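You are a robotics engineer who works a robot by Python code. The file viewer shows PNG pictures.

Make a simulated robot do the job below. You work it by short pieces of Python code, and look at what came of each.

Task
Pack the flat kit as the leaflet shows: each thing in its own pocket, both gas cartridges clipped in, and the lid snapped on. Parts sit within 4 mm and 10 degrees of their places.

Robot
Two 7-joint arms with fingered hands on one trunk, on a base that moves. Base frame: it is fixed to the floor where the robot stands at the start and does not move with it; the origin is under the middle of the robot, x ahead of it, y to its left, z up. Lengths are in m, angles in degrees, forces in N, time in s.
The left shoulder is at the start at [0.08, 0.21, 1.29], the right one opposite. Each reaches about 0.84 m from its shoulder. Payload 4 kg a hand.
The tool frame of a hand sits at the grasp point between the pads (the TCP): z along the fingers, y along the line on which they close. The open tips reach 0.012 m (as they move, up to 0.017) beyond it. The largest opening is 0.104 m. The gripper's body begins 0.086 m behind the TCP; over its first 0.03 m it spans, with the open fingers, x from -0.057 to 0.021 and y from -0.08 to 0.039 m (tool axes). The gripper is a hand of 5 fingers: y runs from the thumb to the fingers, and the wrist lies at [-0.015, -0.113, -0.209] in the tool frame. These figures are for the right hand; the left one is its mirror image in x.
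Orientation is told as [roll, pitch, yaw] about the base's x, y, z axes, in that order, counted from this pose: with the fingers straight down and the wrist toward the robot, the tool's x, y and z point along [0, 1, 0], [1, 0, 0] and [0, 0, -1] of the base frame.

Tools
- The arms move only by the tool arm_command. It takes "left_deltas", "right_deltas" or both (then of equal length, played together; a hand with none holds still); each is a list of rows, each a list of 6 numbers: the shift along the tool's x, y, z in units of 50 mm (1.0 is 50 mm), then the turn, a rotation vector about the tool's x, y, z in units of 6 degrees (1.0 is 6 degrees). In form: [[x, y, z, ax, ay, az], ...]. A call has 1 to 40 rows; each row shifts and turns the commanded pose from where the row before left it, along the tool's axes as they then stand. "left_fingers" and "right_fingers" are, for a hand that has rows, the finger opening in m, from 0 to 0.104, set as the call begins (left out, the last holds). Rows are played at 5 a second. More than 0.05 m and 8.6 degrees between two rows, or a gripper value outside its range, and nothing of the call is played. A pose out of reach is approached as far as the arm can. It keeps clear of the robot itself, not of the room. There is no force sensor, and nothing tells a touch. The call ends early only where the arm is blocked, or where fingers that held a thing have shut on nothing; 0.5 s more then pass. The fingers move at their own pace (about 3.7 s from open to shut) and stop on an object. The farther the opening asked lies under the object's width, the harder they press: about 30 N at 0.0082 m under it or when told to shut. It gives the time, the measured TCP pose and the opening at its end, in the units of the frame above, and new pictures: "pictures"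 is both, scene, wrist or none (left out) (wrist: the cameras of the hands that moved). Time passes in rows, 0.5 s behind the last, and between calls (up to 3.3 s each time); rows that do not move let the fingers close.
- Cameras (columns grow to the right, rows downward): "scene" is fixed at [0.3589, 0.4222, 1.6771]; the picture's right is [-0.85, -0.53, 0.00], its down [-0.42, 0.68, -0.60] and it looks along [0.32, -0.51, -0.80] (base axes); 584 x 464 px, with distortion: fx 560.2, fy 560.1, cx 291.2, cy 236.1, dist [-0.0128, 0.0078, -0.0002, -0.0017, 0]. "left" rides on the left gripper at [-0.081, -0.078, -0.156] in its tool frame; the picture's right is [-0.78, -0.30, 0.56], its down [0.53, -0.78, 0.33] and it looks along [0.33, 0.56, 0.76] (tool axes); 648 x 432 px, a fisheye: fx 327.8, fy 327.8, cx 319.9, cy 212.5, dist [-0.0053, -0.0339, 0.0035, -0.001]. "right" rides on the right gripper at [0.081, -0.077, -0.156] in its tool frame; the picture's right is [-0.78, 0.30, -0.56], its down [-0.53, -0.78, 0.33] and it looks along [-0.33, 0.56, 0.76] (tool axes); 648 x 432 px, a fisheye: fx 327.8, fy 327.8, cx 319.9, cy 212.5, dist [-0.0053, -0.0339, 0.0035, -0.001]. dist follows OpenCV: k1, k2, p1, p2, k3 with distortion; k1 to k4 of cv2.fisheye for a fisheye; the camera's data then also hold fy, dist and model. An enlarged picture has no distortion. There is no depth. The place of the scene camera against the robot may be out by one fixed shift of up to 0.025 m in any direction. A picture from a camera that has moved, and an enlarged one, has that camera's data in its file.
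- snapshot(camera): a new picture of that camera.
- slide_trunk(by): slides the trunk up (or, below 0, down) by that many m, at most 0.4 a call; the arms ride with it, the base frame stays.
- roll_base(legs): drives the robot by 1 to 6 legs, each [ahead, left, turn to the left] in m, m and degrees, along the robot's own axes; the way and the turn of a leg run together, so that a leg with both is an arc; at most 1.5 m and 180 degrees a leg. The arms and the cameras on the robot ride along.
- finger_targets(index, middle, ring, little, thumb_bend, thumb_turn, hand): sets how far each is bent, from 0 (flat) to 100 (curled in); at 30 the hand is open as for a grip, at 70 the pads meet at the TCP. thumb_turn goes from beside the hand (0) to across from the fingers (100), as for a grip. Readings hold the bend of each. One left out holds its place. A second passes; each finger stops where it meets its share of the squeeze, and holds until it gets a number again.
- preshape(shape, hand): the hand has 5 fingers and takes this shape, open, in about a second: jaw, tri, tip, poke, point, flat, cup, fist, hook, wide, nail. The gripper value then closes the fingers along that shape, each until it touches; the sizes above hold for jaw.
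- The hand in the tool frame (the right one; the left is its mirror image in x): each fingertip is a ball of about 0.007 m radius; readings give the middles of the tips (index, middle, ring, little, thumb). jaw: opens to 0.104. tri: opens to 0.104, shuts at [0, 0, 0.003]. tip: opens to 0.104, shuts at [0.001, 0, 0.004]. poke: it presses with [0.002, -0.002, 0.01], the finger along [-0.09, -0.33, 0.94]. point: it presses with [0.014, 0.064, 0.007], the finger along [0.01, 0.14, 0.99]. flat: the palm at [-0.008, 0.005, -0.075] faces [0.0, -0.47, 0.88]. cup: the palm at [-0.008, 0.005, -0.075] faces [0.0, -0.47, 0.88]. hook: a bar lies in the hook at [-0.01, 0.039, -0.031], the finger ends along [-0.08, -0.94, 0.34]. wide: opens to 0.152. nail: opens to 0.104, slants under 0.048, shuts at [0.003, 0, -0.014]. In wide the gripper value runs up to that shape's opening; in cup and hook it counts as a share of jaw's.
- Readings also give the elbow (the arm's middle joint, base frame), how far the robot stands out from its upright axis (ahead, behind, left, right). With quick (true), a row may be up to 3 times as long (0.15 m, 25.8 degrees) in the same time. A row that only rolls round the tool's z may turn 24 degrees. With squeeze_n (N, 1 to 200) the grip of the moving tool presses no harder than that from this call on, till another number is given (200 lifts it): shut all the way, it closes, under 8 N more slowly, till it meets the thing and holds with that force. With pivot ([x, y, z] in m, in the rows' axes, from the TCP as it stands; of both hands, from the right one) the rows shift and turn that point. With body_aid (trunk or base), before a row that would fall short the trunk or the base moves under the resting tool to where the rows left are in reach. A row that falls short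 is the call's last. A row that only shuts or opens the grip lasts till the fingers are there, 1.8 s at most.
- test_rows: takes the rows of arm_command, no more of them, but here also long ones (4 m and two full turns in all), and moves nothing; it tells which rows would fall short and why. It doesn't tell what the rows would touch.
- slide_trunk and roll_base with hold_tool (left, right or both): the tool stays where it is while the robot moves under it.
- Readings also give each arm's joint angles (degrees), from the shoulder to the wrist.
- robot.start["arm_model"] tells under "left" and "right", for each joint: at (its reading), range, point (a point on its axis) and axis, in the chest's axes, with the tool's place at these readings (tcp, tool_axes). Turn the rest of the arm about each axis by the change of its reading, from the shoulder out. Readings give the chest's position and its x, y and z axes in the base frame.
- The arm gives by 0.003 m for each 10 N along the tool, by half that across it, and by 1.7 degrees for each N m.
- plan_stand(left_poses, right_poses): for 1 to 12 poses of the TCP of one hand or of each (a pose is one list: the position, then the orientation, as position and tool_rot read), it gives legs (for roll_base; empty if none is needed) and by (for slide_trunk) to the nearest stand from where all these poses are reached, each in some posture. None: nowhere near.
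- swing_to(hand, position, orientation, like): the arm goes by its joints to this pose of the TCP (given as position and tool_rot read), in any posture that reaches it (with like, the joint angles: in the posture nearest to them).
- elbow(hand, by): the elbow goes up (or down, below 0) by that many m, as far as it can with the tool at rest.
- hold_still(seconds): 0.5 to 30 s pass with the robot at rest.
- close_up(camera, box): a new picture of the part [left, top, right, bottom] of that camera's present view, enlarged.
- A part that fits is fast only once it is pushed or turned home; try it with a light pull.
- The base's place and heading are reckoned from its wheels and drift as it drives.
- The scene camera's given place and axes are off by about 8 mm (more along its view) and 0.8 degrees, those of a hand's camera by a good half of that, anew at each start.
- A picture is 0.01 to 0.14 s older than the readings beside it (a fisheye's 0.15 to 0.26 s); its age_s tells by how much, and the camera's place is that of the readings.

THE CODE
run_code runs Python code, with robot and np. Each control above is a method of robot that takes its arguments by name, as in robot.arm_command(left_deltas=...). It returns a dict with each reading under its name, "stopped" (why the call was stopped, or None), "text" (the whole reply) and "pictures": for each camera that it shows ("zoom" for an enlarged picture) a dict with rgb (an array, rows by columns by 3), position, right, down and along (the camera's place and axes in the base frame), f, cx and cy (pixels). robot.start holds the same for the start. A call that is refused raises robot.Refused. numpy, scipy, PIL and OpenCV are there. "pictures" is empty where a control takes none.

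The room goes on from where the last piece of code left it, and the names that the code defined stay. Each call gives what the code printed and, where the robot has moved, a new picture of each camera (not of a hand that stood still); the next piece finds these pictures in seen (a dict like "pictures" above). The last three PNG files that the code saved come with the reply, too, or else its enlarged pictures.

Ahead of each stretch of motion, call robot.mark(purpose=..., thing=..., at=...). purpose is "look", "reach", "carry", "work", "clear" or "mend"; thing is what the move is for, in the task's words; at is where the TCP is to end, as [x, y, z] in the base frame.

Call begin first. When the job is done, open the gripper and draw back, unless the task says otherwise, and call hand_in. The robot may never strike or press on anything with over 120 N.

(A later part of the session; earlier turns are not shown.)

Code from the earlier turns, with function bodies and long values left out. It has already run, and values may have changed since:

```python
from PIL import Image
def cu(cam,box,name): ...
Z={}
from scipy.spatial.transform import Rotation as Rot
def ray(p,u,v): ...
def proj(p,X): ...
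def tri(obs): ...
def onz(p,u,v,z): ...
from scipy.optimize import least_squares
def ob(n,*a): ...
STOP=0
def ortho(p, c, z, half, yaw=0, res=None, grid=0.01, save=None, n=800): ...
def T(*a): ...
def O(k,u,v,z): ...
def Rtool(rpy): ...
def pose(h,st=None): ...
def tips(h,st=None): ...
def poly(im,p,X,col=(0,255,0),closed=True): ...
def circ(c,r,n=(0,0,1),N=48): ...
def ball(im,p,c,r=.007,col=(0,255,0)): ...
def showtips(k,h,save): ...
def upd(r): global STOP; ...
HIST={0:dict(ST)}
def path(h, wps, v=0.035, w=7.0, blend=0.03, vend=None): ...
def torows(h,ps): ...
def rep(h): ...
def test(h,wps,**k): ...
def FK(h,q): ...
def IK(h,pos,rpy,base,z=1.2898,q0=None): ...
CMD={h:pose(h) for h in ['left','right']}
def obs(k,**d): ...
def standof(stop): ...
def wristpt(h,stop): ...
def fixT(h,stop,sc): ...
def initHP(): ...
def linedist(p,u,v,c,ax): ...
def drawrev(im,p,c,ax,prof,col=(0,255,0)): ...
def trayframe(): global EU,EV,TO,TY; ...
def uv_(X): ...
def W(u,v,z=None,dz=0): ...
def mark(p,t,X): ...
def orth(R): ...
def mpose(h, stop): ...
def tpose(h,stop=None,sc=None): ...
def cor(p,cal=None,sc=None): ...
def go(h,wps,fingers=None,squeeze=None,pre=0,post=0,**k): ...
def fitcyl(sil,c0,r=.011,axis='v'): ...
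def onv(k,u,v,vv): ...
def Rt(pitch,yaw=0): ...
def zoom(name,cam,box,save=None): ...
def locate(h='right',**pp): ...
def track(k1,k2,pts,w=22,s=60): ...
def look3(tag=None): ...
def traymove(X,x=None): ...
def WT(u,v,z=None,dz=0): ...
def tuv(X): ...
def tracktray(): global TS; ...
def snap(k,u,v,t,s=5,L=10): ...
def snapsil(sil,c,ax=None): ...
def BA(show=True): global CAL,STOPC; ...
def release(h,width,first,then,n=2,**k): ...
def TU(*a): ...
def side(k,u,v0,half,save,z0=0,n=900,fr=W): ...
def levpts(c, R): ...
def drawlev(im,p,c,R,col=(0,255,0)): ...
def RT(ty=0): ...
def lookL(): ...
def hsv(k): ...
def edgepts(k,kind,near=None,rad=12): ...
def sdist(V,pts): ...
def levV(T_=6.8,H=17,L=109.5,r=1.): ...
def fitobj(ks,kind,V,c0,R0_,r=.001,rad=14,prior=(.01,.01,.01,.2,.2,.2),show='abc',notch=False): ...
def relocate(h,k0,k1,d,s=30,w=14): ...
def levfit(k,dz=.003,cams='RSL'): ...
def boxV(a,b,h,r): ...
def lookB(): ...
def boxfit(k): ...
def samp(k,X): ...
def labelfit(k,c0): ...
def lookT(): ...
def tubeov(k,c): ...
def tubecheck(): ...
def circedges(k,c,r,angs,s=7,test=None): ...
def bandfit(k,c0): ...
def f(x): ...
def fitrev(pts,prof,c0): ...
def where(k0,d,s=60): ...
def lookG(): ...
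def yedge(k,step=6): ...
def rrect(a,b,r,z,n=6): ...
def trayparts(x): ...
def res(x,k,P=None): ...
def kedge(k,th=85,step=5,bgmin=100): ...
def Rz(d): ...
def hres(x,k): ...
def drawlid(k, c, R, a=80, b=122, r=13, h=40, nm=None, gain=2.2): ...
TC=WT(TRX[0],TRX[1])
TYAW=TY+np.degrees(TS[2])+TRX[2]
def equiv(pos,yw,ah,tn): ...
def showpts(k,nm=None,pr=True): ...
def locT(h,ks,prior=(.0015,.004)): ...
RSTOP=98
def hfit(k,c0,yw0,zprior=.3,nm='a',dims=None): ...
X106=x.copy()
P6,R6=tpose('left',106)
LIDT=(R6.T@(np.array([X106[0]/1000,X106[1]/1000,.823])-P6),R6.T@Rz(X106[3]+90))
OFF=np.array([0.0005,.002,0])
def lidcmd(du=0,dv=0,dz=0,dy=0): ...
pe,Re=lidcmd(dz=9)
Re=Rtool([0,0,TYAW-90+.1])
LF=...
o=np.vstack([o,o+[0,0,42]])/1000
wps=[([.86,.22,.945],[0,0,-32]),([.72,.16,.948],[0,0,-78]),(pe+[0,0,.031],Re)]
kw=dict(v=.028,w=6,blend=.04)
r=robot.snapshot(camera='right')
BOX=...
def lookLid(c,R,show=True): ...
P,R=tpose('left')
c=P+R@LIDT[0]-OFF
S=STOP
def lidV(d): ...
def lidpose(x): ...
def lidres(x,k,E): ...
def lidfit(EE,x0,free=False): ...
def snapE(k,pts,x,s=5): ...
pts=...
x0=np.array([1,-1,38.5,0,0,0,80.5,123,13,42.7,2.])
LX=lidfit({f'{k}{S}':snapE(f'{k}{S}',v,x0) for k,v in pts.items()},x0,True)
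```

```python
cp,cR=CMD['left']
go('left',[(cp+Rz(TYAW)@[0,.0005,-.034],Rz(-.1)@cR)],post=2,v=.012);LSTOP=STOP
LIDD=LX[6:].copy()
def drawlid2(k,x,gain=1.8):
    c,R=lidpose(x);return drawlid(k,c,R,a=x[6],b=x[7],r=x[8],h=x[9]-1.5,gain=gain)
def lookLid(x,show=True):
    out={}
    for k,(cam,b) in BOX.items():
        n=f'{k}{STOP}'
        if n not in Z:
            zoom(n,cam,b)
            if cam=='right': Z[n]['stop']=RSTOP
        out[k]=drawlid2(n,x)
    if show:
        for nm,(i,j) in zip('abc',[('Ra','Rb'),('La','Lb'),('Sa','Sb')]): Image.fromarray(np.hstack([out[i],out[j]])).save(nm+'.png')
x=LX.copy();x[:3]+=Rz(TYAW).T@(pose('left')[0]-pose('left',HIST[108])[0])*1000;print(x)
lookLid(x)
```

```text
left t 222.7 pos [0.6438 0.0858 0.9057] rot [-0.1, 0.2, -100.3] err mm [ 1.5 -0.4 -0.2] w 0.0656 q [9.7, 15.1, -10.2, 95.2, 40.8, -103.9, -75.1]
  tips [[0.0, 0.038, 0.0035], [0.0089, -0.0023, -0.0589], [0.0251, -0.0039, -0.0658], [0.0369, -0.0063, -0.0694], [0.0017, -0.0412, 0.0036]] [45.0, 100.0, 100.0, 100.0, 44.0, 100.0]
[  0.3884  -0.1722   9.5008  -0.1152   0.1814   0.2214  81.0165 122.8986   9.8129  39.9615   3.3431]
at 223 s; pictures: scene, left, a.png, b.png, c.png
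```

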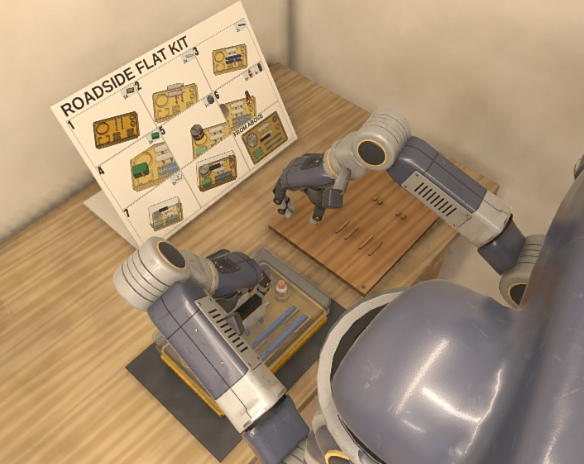

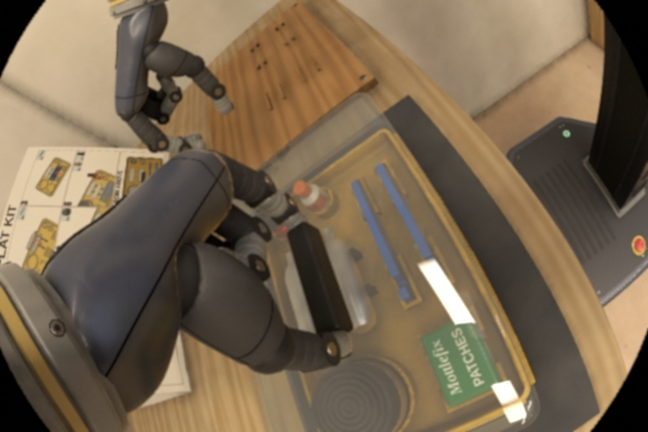

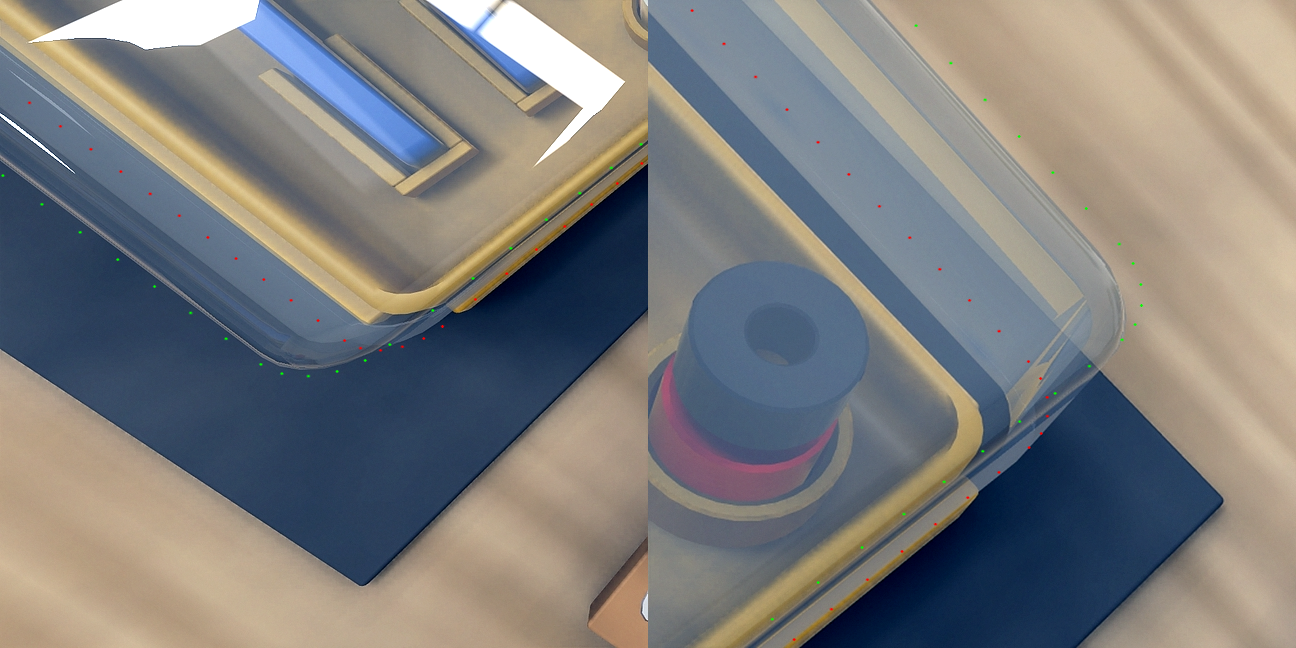

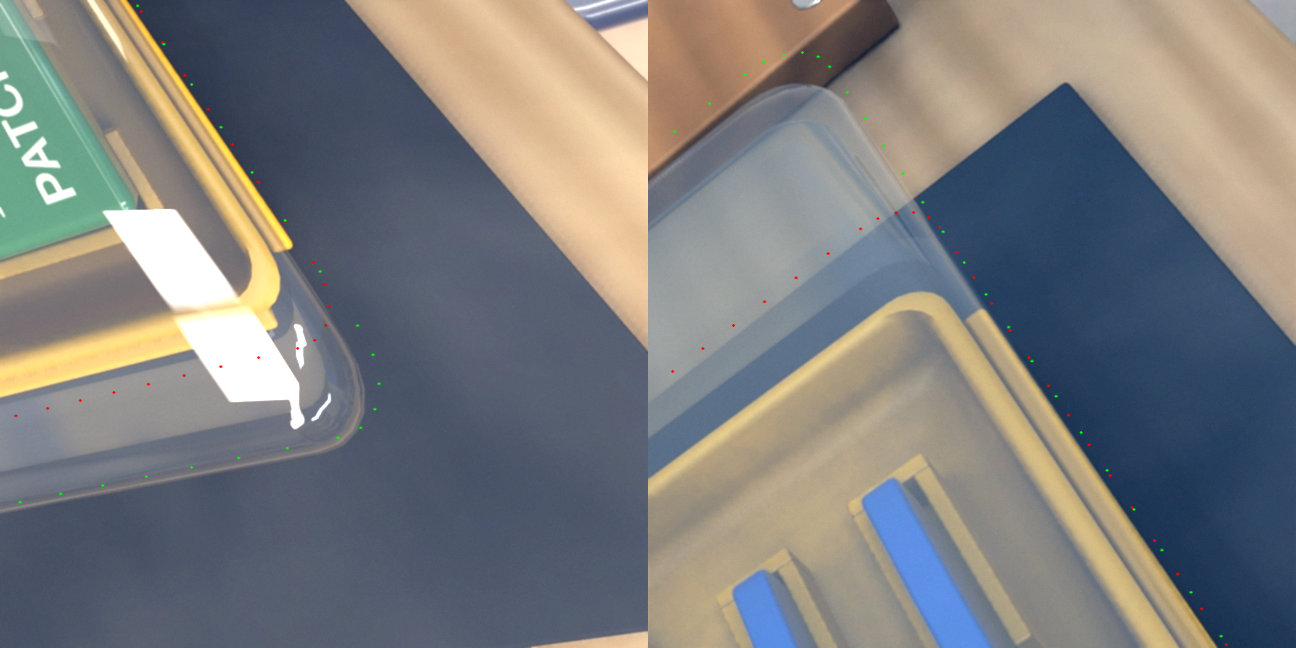

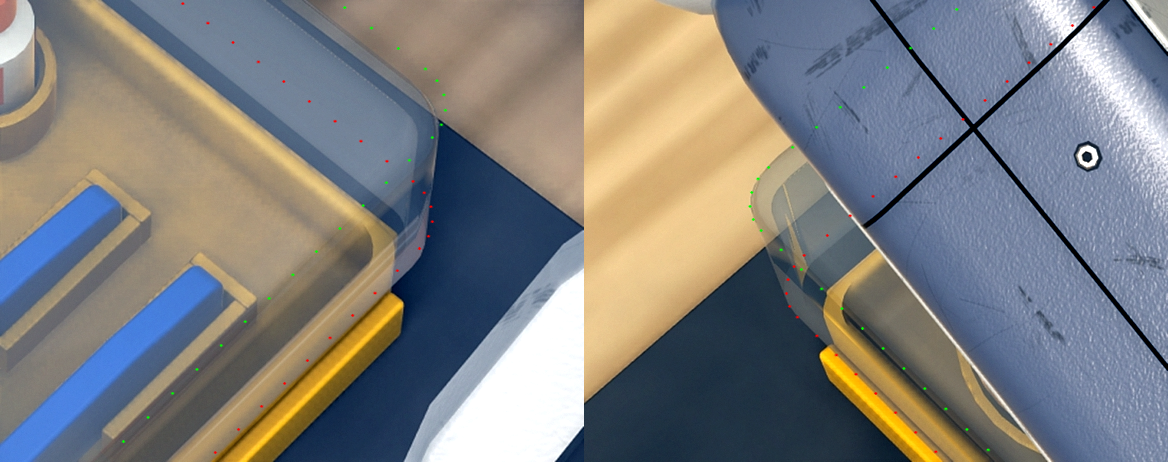

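```python
S=STOP
locate('left',**{f'La{S}':dict(pNL=(171,217)),f'Lb{S}':dict(matNR=(419,82),l2NR=(274,454),l2FR=(200,507),l1NR=(139,549),l1FR=(70,598))})
pts2={'Ra':[(20,174),(100,234),(200,310),(260,354),(305,369),(350,361),(410,335),(445,308)],
'Rb':[(232,15),(332,125),(432,236),(466,276),(477,310),(465,352),(420,406),(372,460),(340,485)],
'Sa':[(340,15),(400,64),(430,96),(438,135),(432,200),(423,255),(400,283),(330,352),(240,440)],
'Sb':[(200,152),(168,200),(185,260),(202,305),(226,332),(296,396),(356,452)],
'La':[(310,282),(345,332),(364,395),(330,447),(200,474),(50,503)],
'Lb':[(300,250),(325,295),(240,168),(200,112),(152,85),(52,141)]}
x0=np.r_[.8,0,6,0,0,0,LIDD]
E109={f'{k}{S}':snapE(f'{k}{S}',v,x0,s=3) for k,v in pts2.items()}
LX2=lidfit(E109,x0,True)
_=lidfit({k:v for k,v in E109.items() if k[0]!='L'},x0,True)
zoom('L109_h','left',[235,165,405,385]);P,R=tpose('left')
x=hfit('L109_h',P+R@(R6.T@(X106[:3]/1000-P6)),-100.3,zprior=.05)
lookLid(LX2)
```

```text
locate res [-0.2  1.8 -3.5  2.1  1.1  1.1  0.  -1.5  1.5 -1.  -0.4 -2.2] tcp [-33.8  18.3  63.5] rot [-0.   -0.14 -0.21]
lid du dv dz | rot u v z | dims [  0.26   0.87   7.74   1.34  -0.01  -0.26  79.84 123.07  10.05  43.34   3.8 ]
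   Ra109 [-0.   0.2 -0.6 -0.4  0.2 -0.5  0.2 -3.1]
   Rb109 [-0.1  0.4  0.1 -0.1  0.  -0.4  0.3  0.5  0.3]
   Sa109 [ 0.3  0.3 -1.  -0.2 -0.   0.1  0.1  0.8  1. ]
   Sb109 [-0.6  0.1  0.1 -0.3 -0.4 -0.4 -1.8]
   La109 [-0.1  0.2  0.1  0.1  0.1 -0. ]
   Lb109 [ 0.  -0.   0.2  0.1 -0.5  0.1]
lid du dv dz | rot u v z | dims [  0.38   0.48   6.9    1.     1.29  -0.24  80.67 122.53   9.7   42.55   3.68]
   Ra109 [ 0.1  0.3 -0.6 -0.4  0.4 -0.  -0.1 -2.8]
   Rb109 [-0.   0.4  0.1 -0.2 -0.2 -0.3  0.3  0.5  0.4]
   Sa109 [ 0.4  0.3 -1.  -0.1 -0.3 -0.3 -0.   0.7  0.8]
   Sb109 [-0.3  0.1  0.3  0.1 -0.1  0.  -1.3]
handle [ 643.68   84.61  914.36 -101.21] 138 -0.36 0.25
handle top in tool [ 1.1  0.  -5.7] yaw rel -0.7
at 223 s; pictures: a.png, b.png, c.png
```

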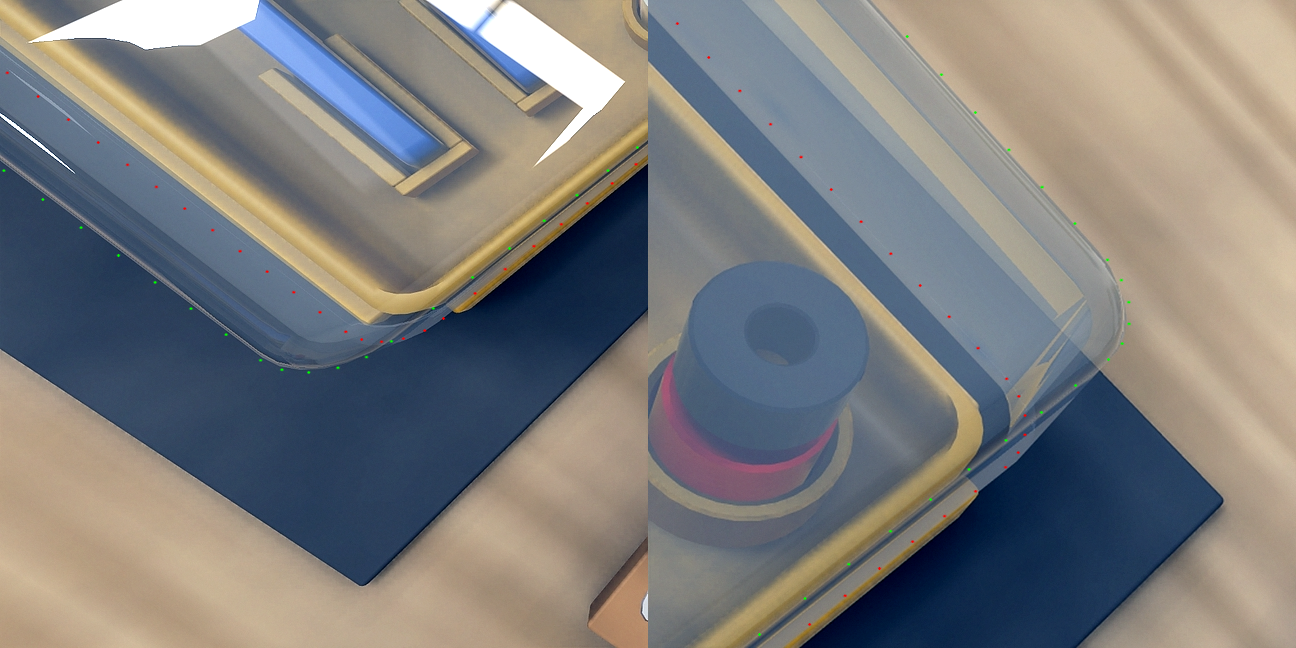

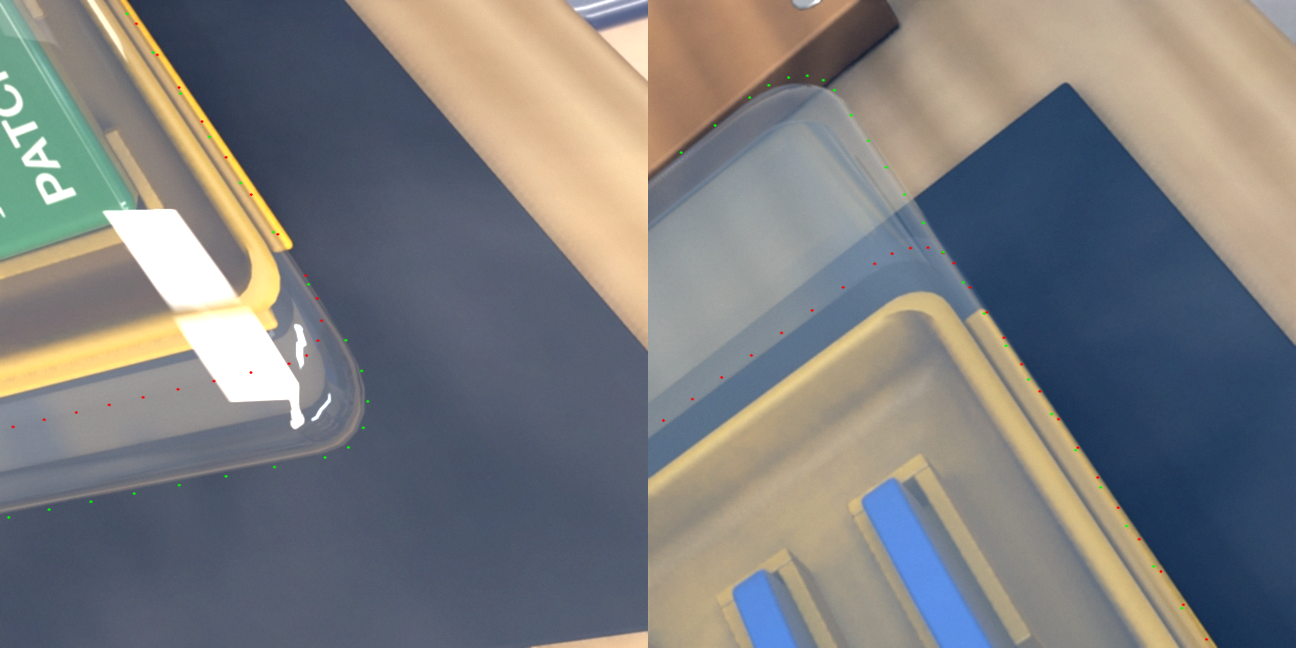

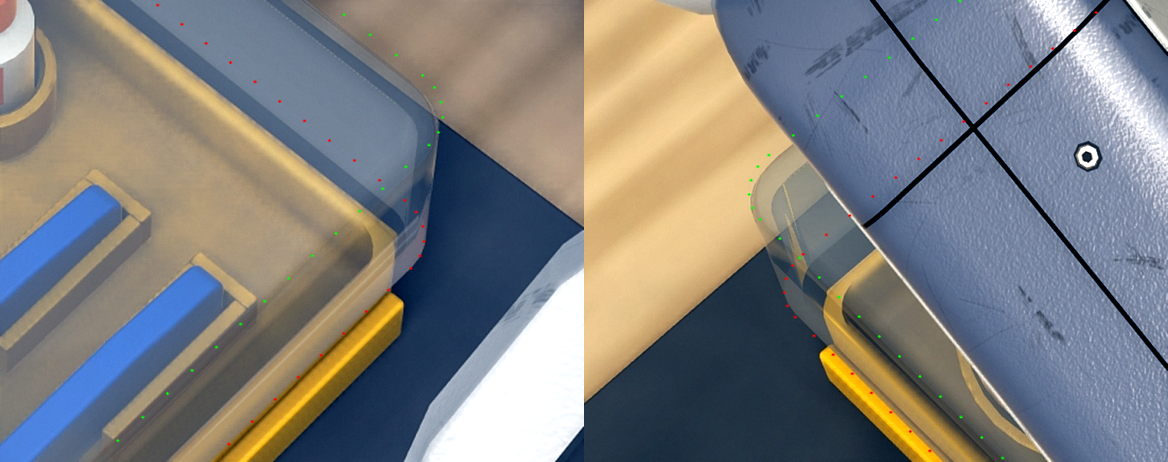

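```python
cp,cR=CMD['left'];R2=Rz(.3)@cR;d=Rz(TYAW)@[-.0006,-.0002,0]
go('left',[(cp+d+[0,0,-.004],R2),(cp+d+[0,0,-.0145],R2)],post=2,v=.005);LSTOP=STOP
LIDD=np.array([80.3,122.6,10,42.5,3.7])
lookLid(np.r_[0,0,-8,0,0,0,LIDD])
```

```text
left t 224.4 pos [0.6434 0.0845 0.8927] rot [-0.1, 0.1, -100.3] err mm [ 1.7 -1.6  1.3] w 0.0654 q [9.8, 14.0, -10.3, 93.7, 40.4, -101.9, -76.8]
  tips [[0.0, 0.038, 0.0035], [0.0089, -0.0023, -0.0589], [0.0251, -0.0039, -0.0658], [0.0369, -0.0063, -0.0694], [-0.0006, -0.0417, 0.003]] [45.0, 100.0, 100.0, 100.0, 45.0, 100.0]
at 224 s; pictures: scene, left, a.png, b.png, c.png
```

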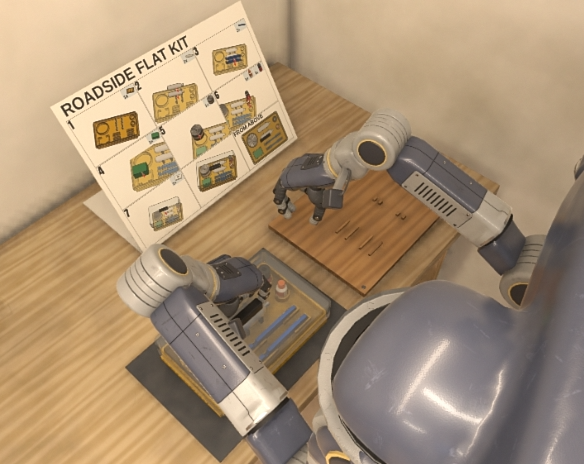

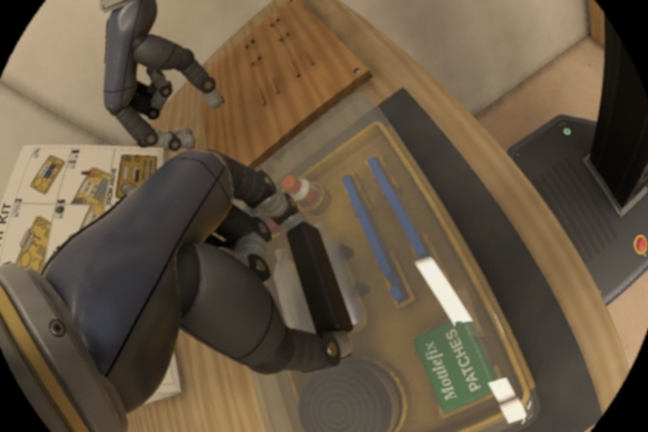

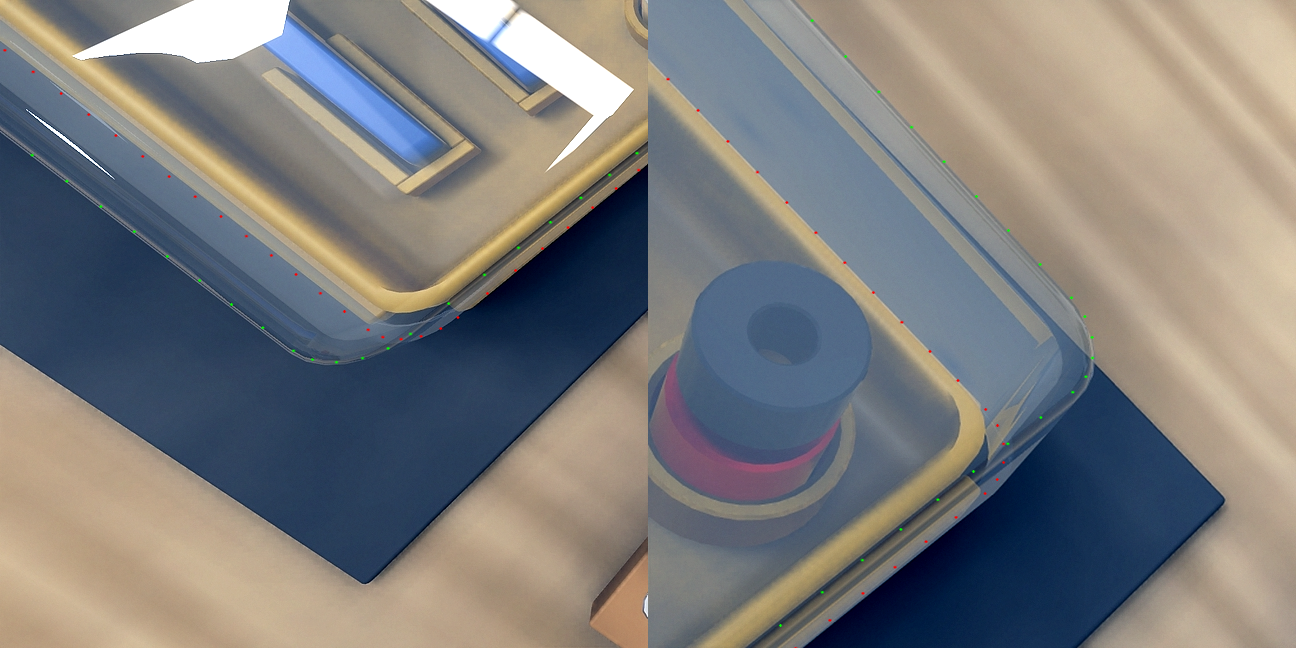

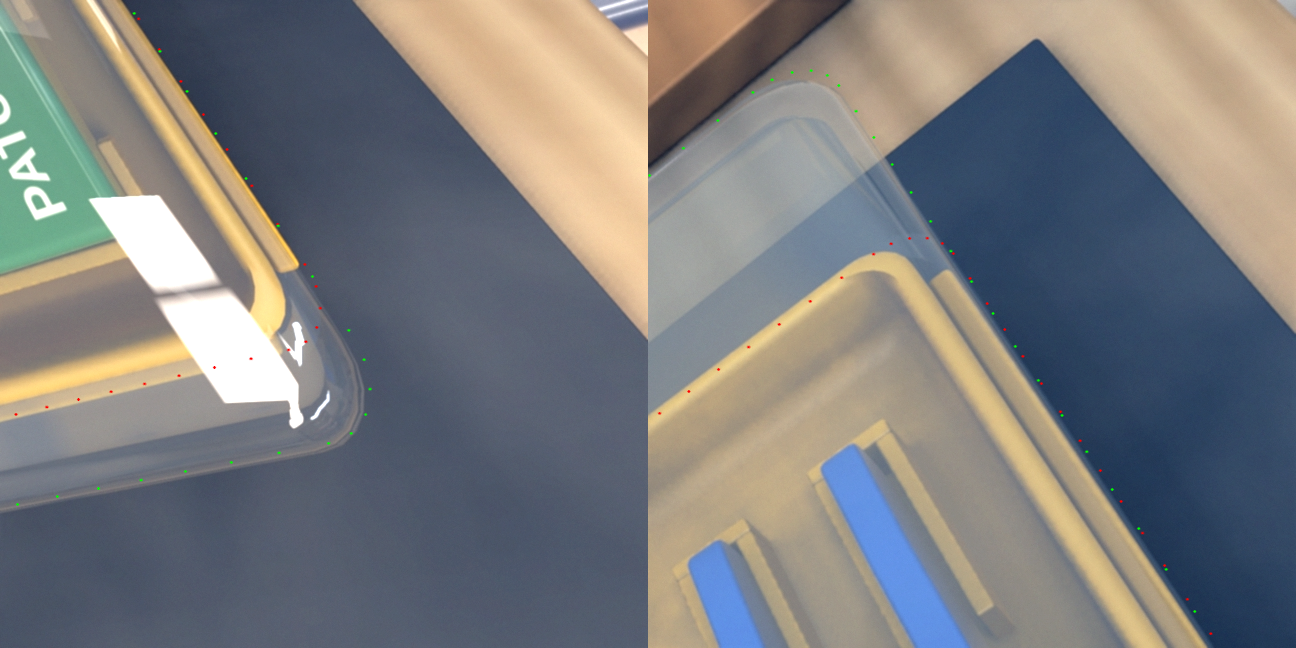

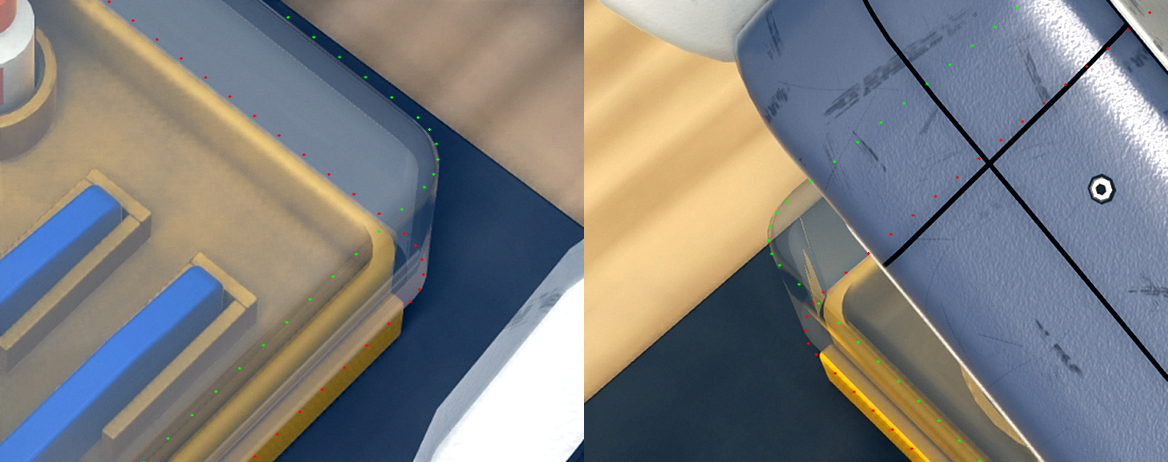

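```python
cp,cR=CMD['left'];SEAT=(cp.copy(),cR.copy())
mark('work','lid',cp+[0,0,-.013])
go('left',[(cp+[-.0003,.0005,-.013],cR)],post=3,v=.005);LSTOP=STOP
lookLid(np.r_[0,0,-8,0,0,0,LIDD])
```

```text
left t 226.1 pos [0.643  0.0848 0.8896] rot [0.5, -0.2, -100.4] err mm [ 1.6 -1.8 11.2] w 0.0631 q [9.8, 13.8, -10.3, 93.0, 40.5, -101.0, -77.8]
  tips [[0.0, 0.038, 0.0035], [0.0089, -0.0023, -0.0589], [0.0251, -0.0039, -0.0658], [0.0369, -0.0063, -0.0694], [0.0, -0.0414, 0.003]] [46.0, 100.0, 100.0, 100.0, 45.0, 100.0]
at 226 s; pictures: scene, left, a.png, b.png, c.png
```

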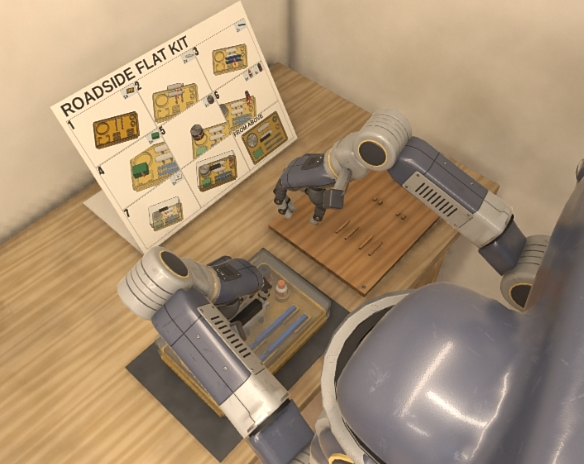

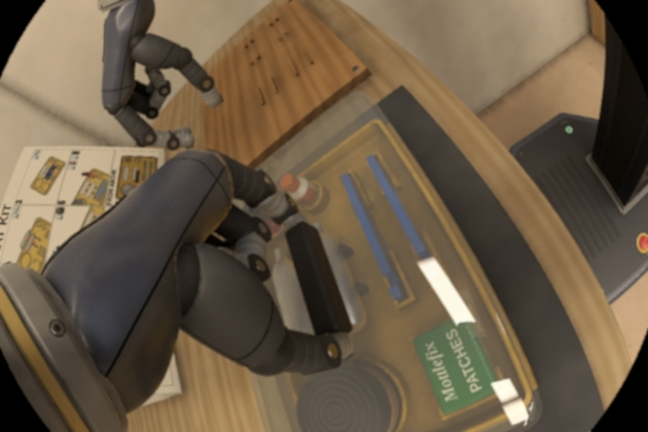

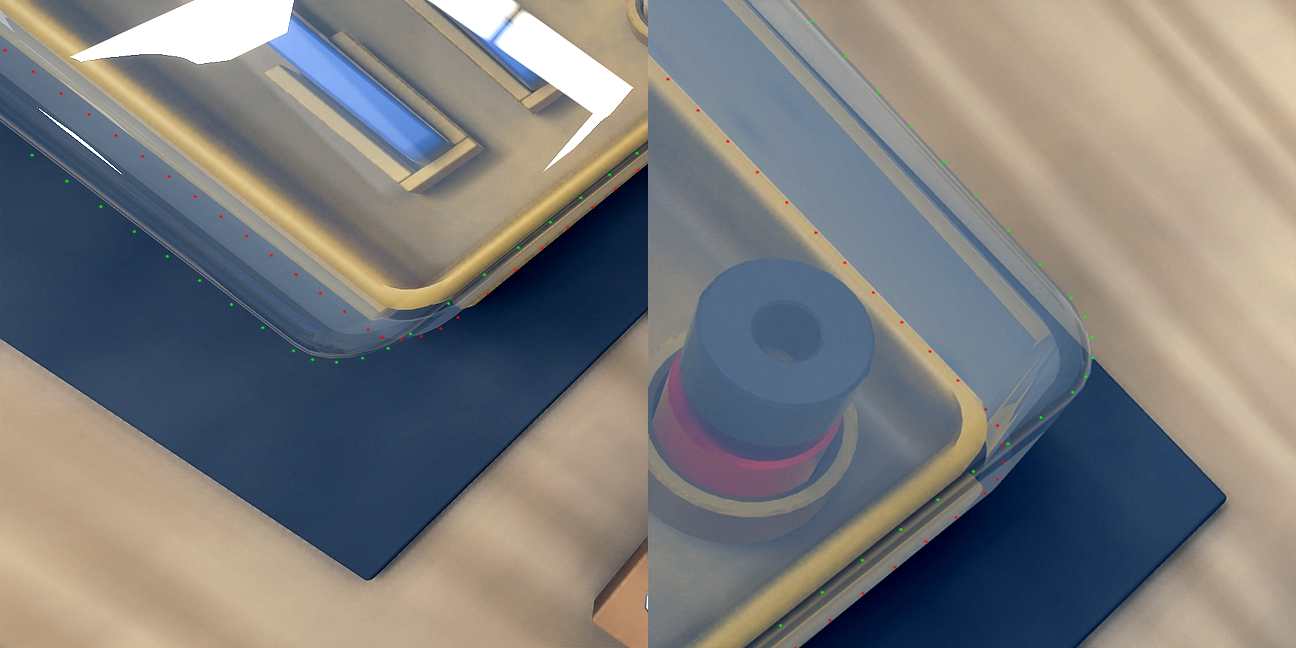

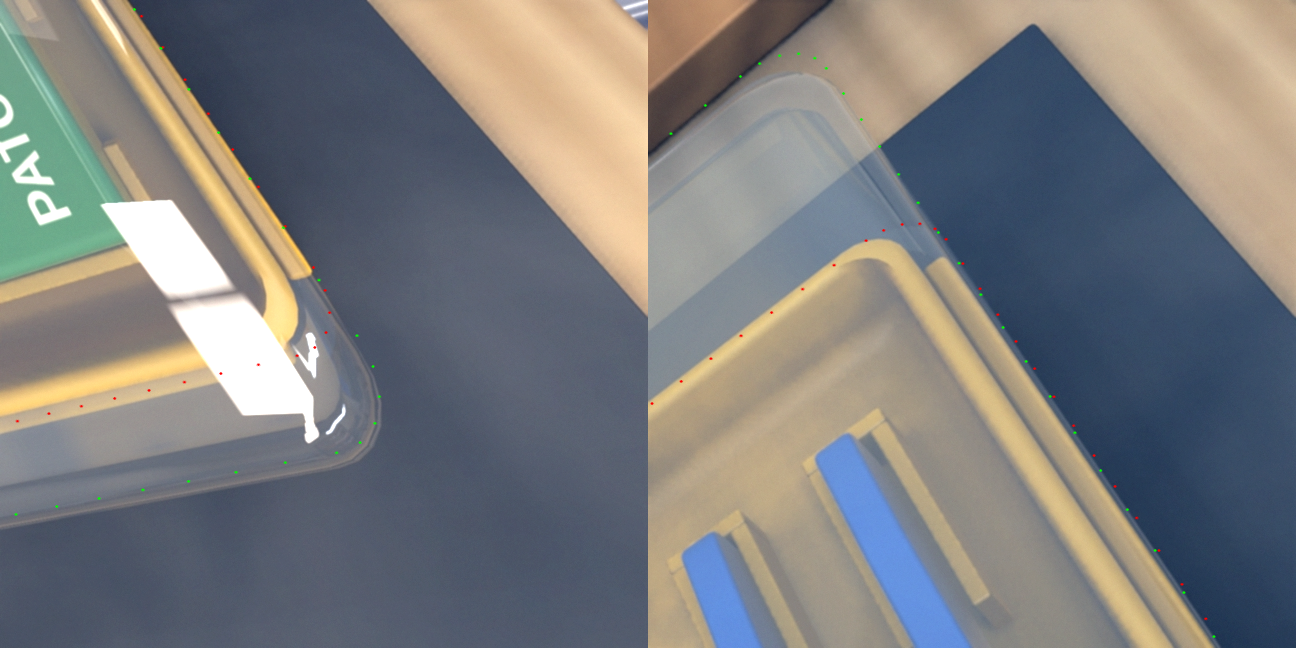

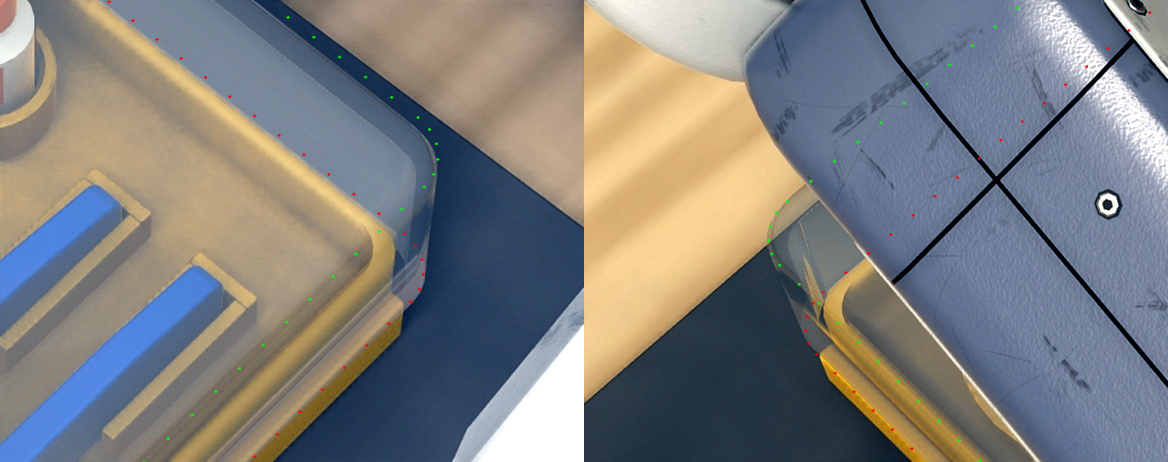

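```python
cp,cR=SEAT
mark('work','lid',cp+[0,0,.006])
go('left',[(cp+[0,0,.006],cR)],post=2,v=.006);LSTOP=STOP
lookLid(np.r_[0,0,-8,0,0,0,LIDD])
print(track('Sa110',f'Sa{STOP}',[(250,300),(145,215),(400,335)],w=14,s=30),track('Sb110',f'Sb{STOP}',[(245,375)],w=14,s=30))
```

```text
left t 227.8 pos [0.6426 0.0834 0.8958] rot [0.0, 0.1, -100.3] err mm [ 0.9 -2.7 -1.6] w 0.0643 q [9.7, 14.0, -10.3, 94.1, 40.5, -102.3, -76.5]
  tips [[0.0, 0.038, 0.0035], [0.0089, -0.0023, -0.0589], [0.0251, -0.0039, -0.0658], [0.0369, -0.0063, -0.0694], [0.0001, -0.0411, 0.0036]] [46.0, 100.0, 100.0, 100.0, 45.0, 100.0]
[(8.5, -10.3, 0.97), (7.0, -7.3, 0.98), (9.9, -11.3, 0.98)] [(9.1, 11.7, 0.97)]
at 228 s; pictures: scene, left, a.png, b.png, c.png
```

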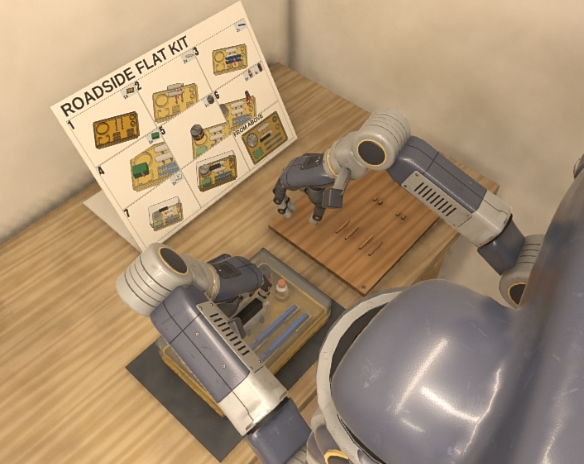

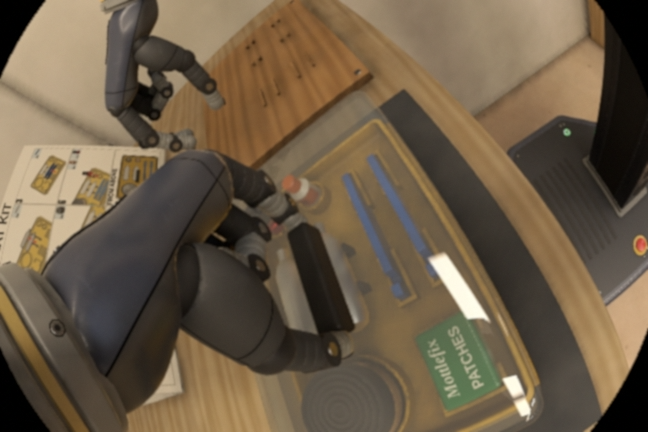

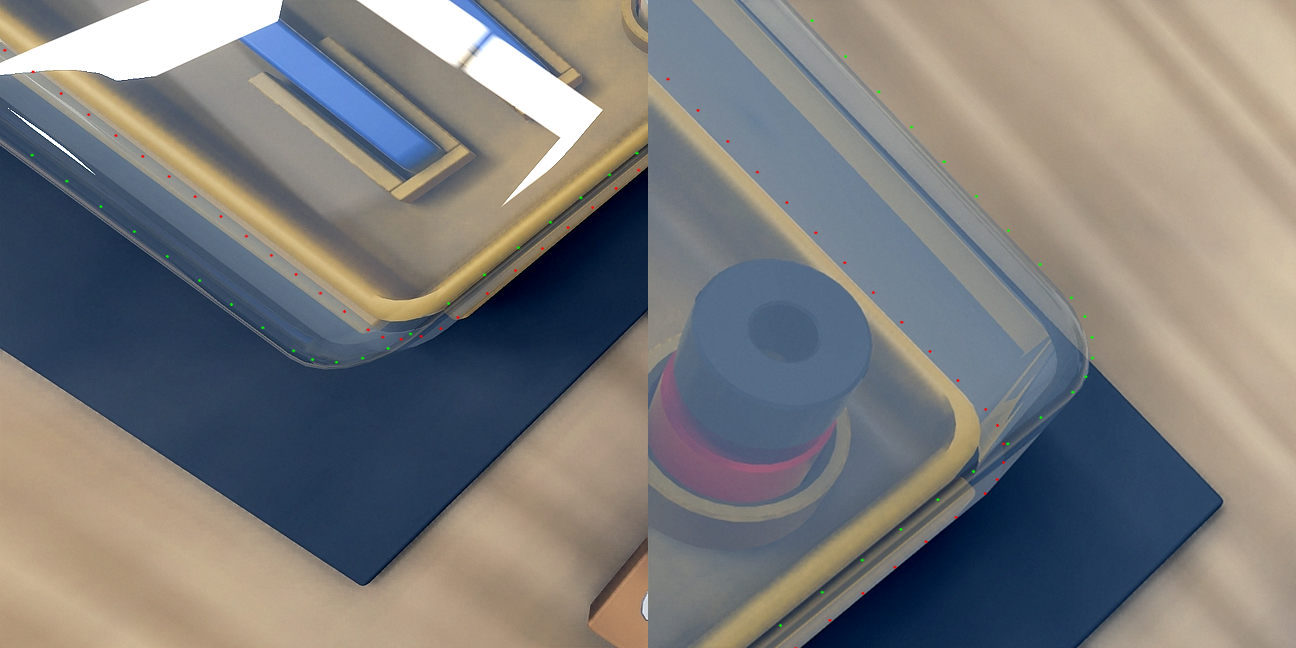

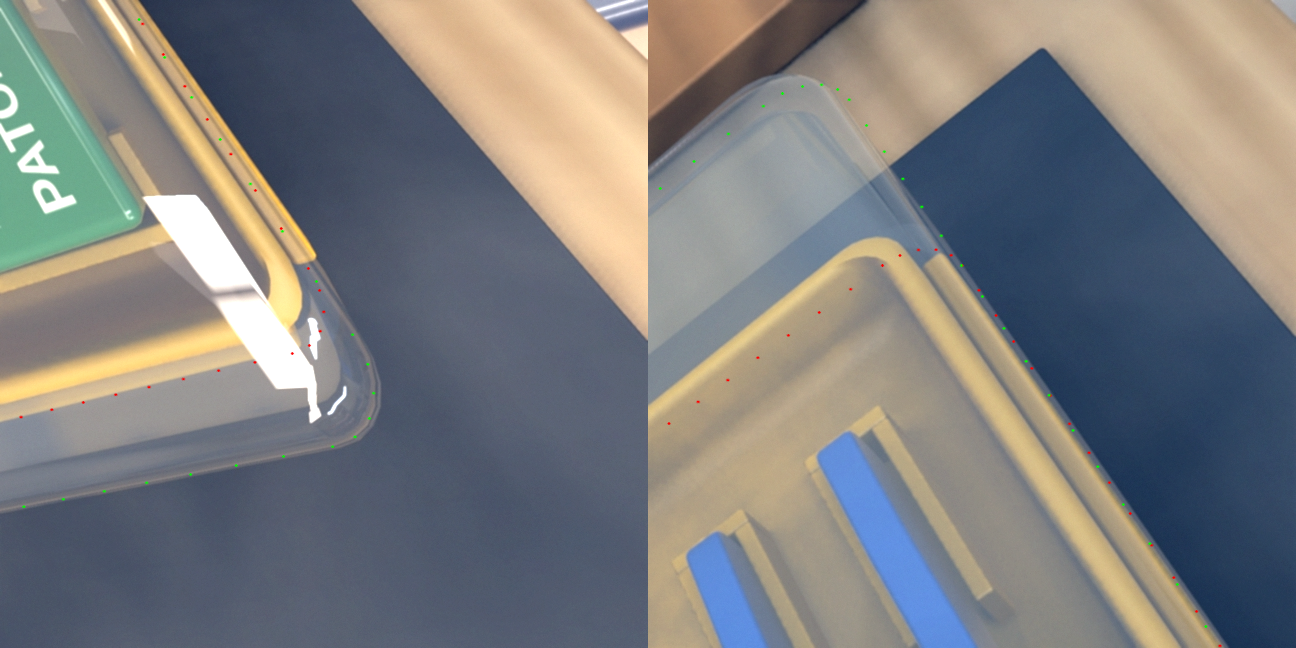

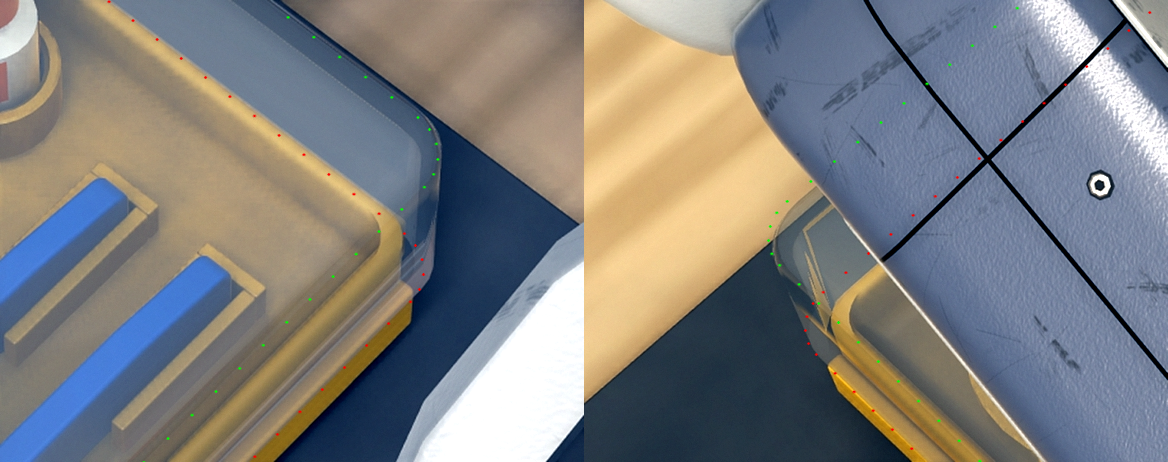

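```python
cp,cR=SEAT
go('left',[(cp+[0,.0005,-.002],cR)],post=1,v=.005)
pe=cp+np.array([.045,.21,.085])
mark('clear','lid',pe)
release('left',0.1,(cp+[0,.0005,-.002],cR),[(cp+[0,.002,.05],cR),(pe,Rtool([0,0,-80]))],n=4,v=.03,blend=.02);LSTOP=STOP
zoom('S_end','scene',[150,240,350,425],'a')
zoom('R_end','right',[0,10,260,350],'b')
zoom('S_leaf','scene',[228,100,298,170],'c')
```

```text
left t 228.9 pos [0.6416 0.0851 0.8915] rot [0.1, 0.0, -100.4] err mm [-0.1 -1.5  2.1] w 0.0642 q [9.8, 13.7, -10.3, 93.6, 40.3, -101.7, -77.3]
  tips [[0.0, 0.038, 0.0035], [0.0089, -0.0023, -0.0589], [0.0251, -0.0039, -0.0658], [0.0369, -0.0063, -0.0694], [0.0001, -0.0411, 0.0036]] [46.0, 100.0, 100.0, 100.0, 45.0, 100.0]
left t 234.8 pos [0.6877 0.2953 0.9758] rot [0.1, 0.1, -80.1] err mm [ 1.  -0.8 -0.6] w 0.0947 q [59.1, 29.3, -29.5, 95.1, 57.4, -114.6, -72.4]
  tips [[0.0008, 0.0546, 0.0031], [0.0087, -0.0044, -0.0464], [0.0251, -0.0064, -0.0549], [0.0369, -0.008, -0.0617], [-0.0004, -0.0577, 0.002]] [32.0, 93.0, 95.0, 96.0, 34.0, 97.0]
at 235 s; pictures: scene, left, a.png, b.png, c.png
```

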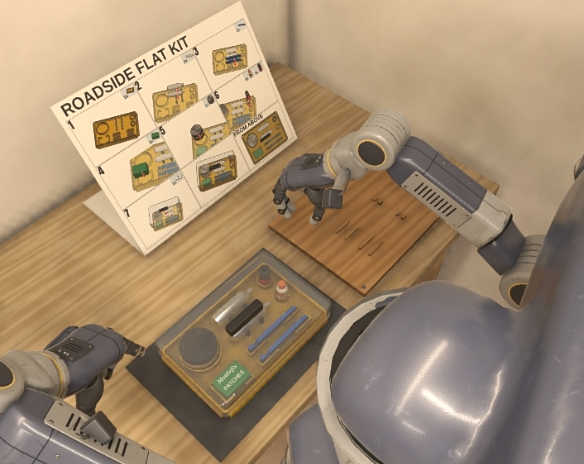

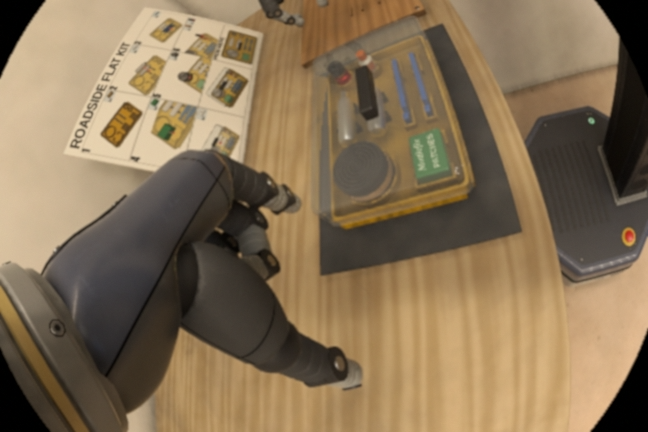

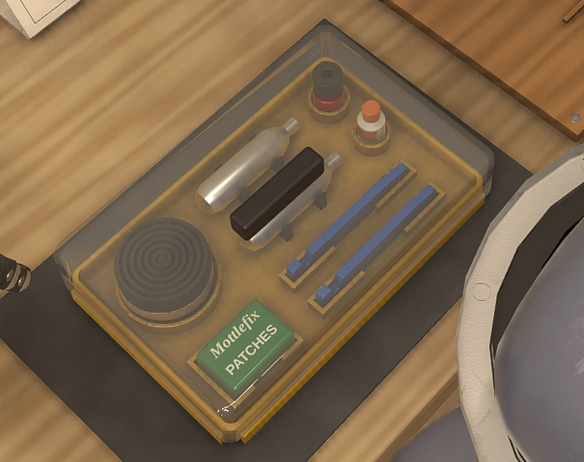

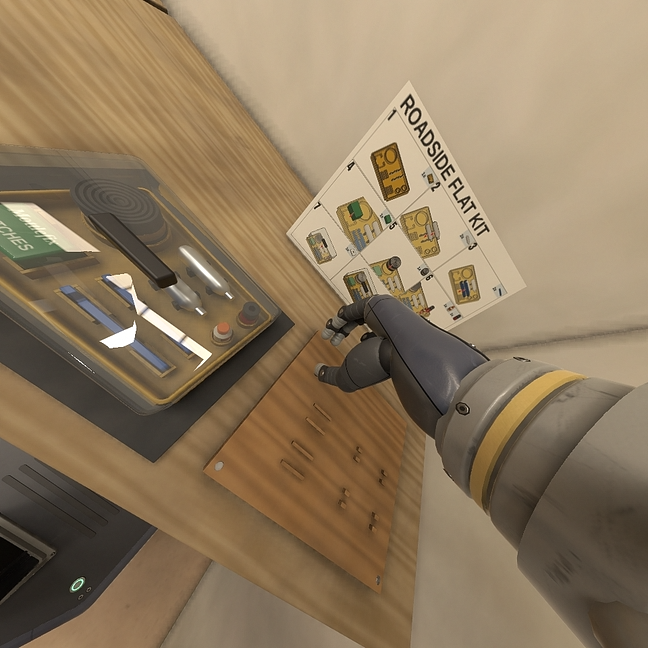

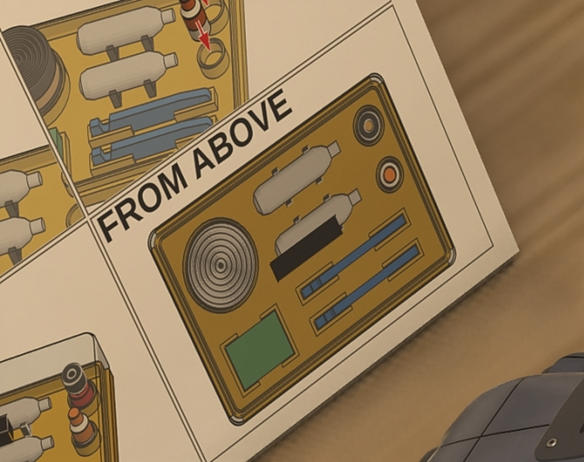

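```python
zoom('S_end2','scene',[150,230,350,420])
nm=['tube','glue','inflator','patch','lever1','lever2','cart1 neck','cart2 neck','slot corner','pocket corner']
pp=[(165,274),(368,132),(325,95),(243,358),(292,286),(320,311),(291,147),(333,181),(436,213),(236,415)]
for n,t in zip(nm,track('Sa','S_end2',pp,w=11,s=12)): print(n,t)
zoom('L_e1','left',[315,160,485,245],'a');zoom('S_e1','scene',[195,370,265,425],'b');zoom('R_e1','right',[100,150,240,270],'c')
```

```text
tube (1.6, 1.8, 0.84)
glue (0.9, 1.0, 0.98)
inflator (0.7, 0.9, 0.91)
patch (2.0, 1.6, 0.93)
lever1 (1.8, 1.2, 0.97)
lever2 (1.9, 1.1, 0.97)
cart1 neck (0.9, 1.0, 0.91)
cart2 neck (1.4, 1.0, 0.83)
slot corner (1.0, 0.7, 0.94)
pocket corner (1.9, 1.1, 0.55)
at 235 s; pictures: a.png, b.png, c.png
```

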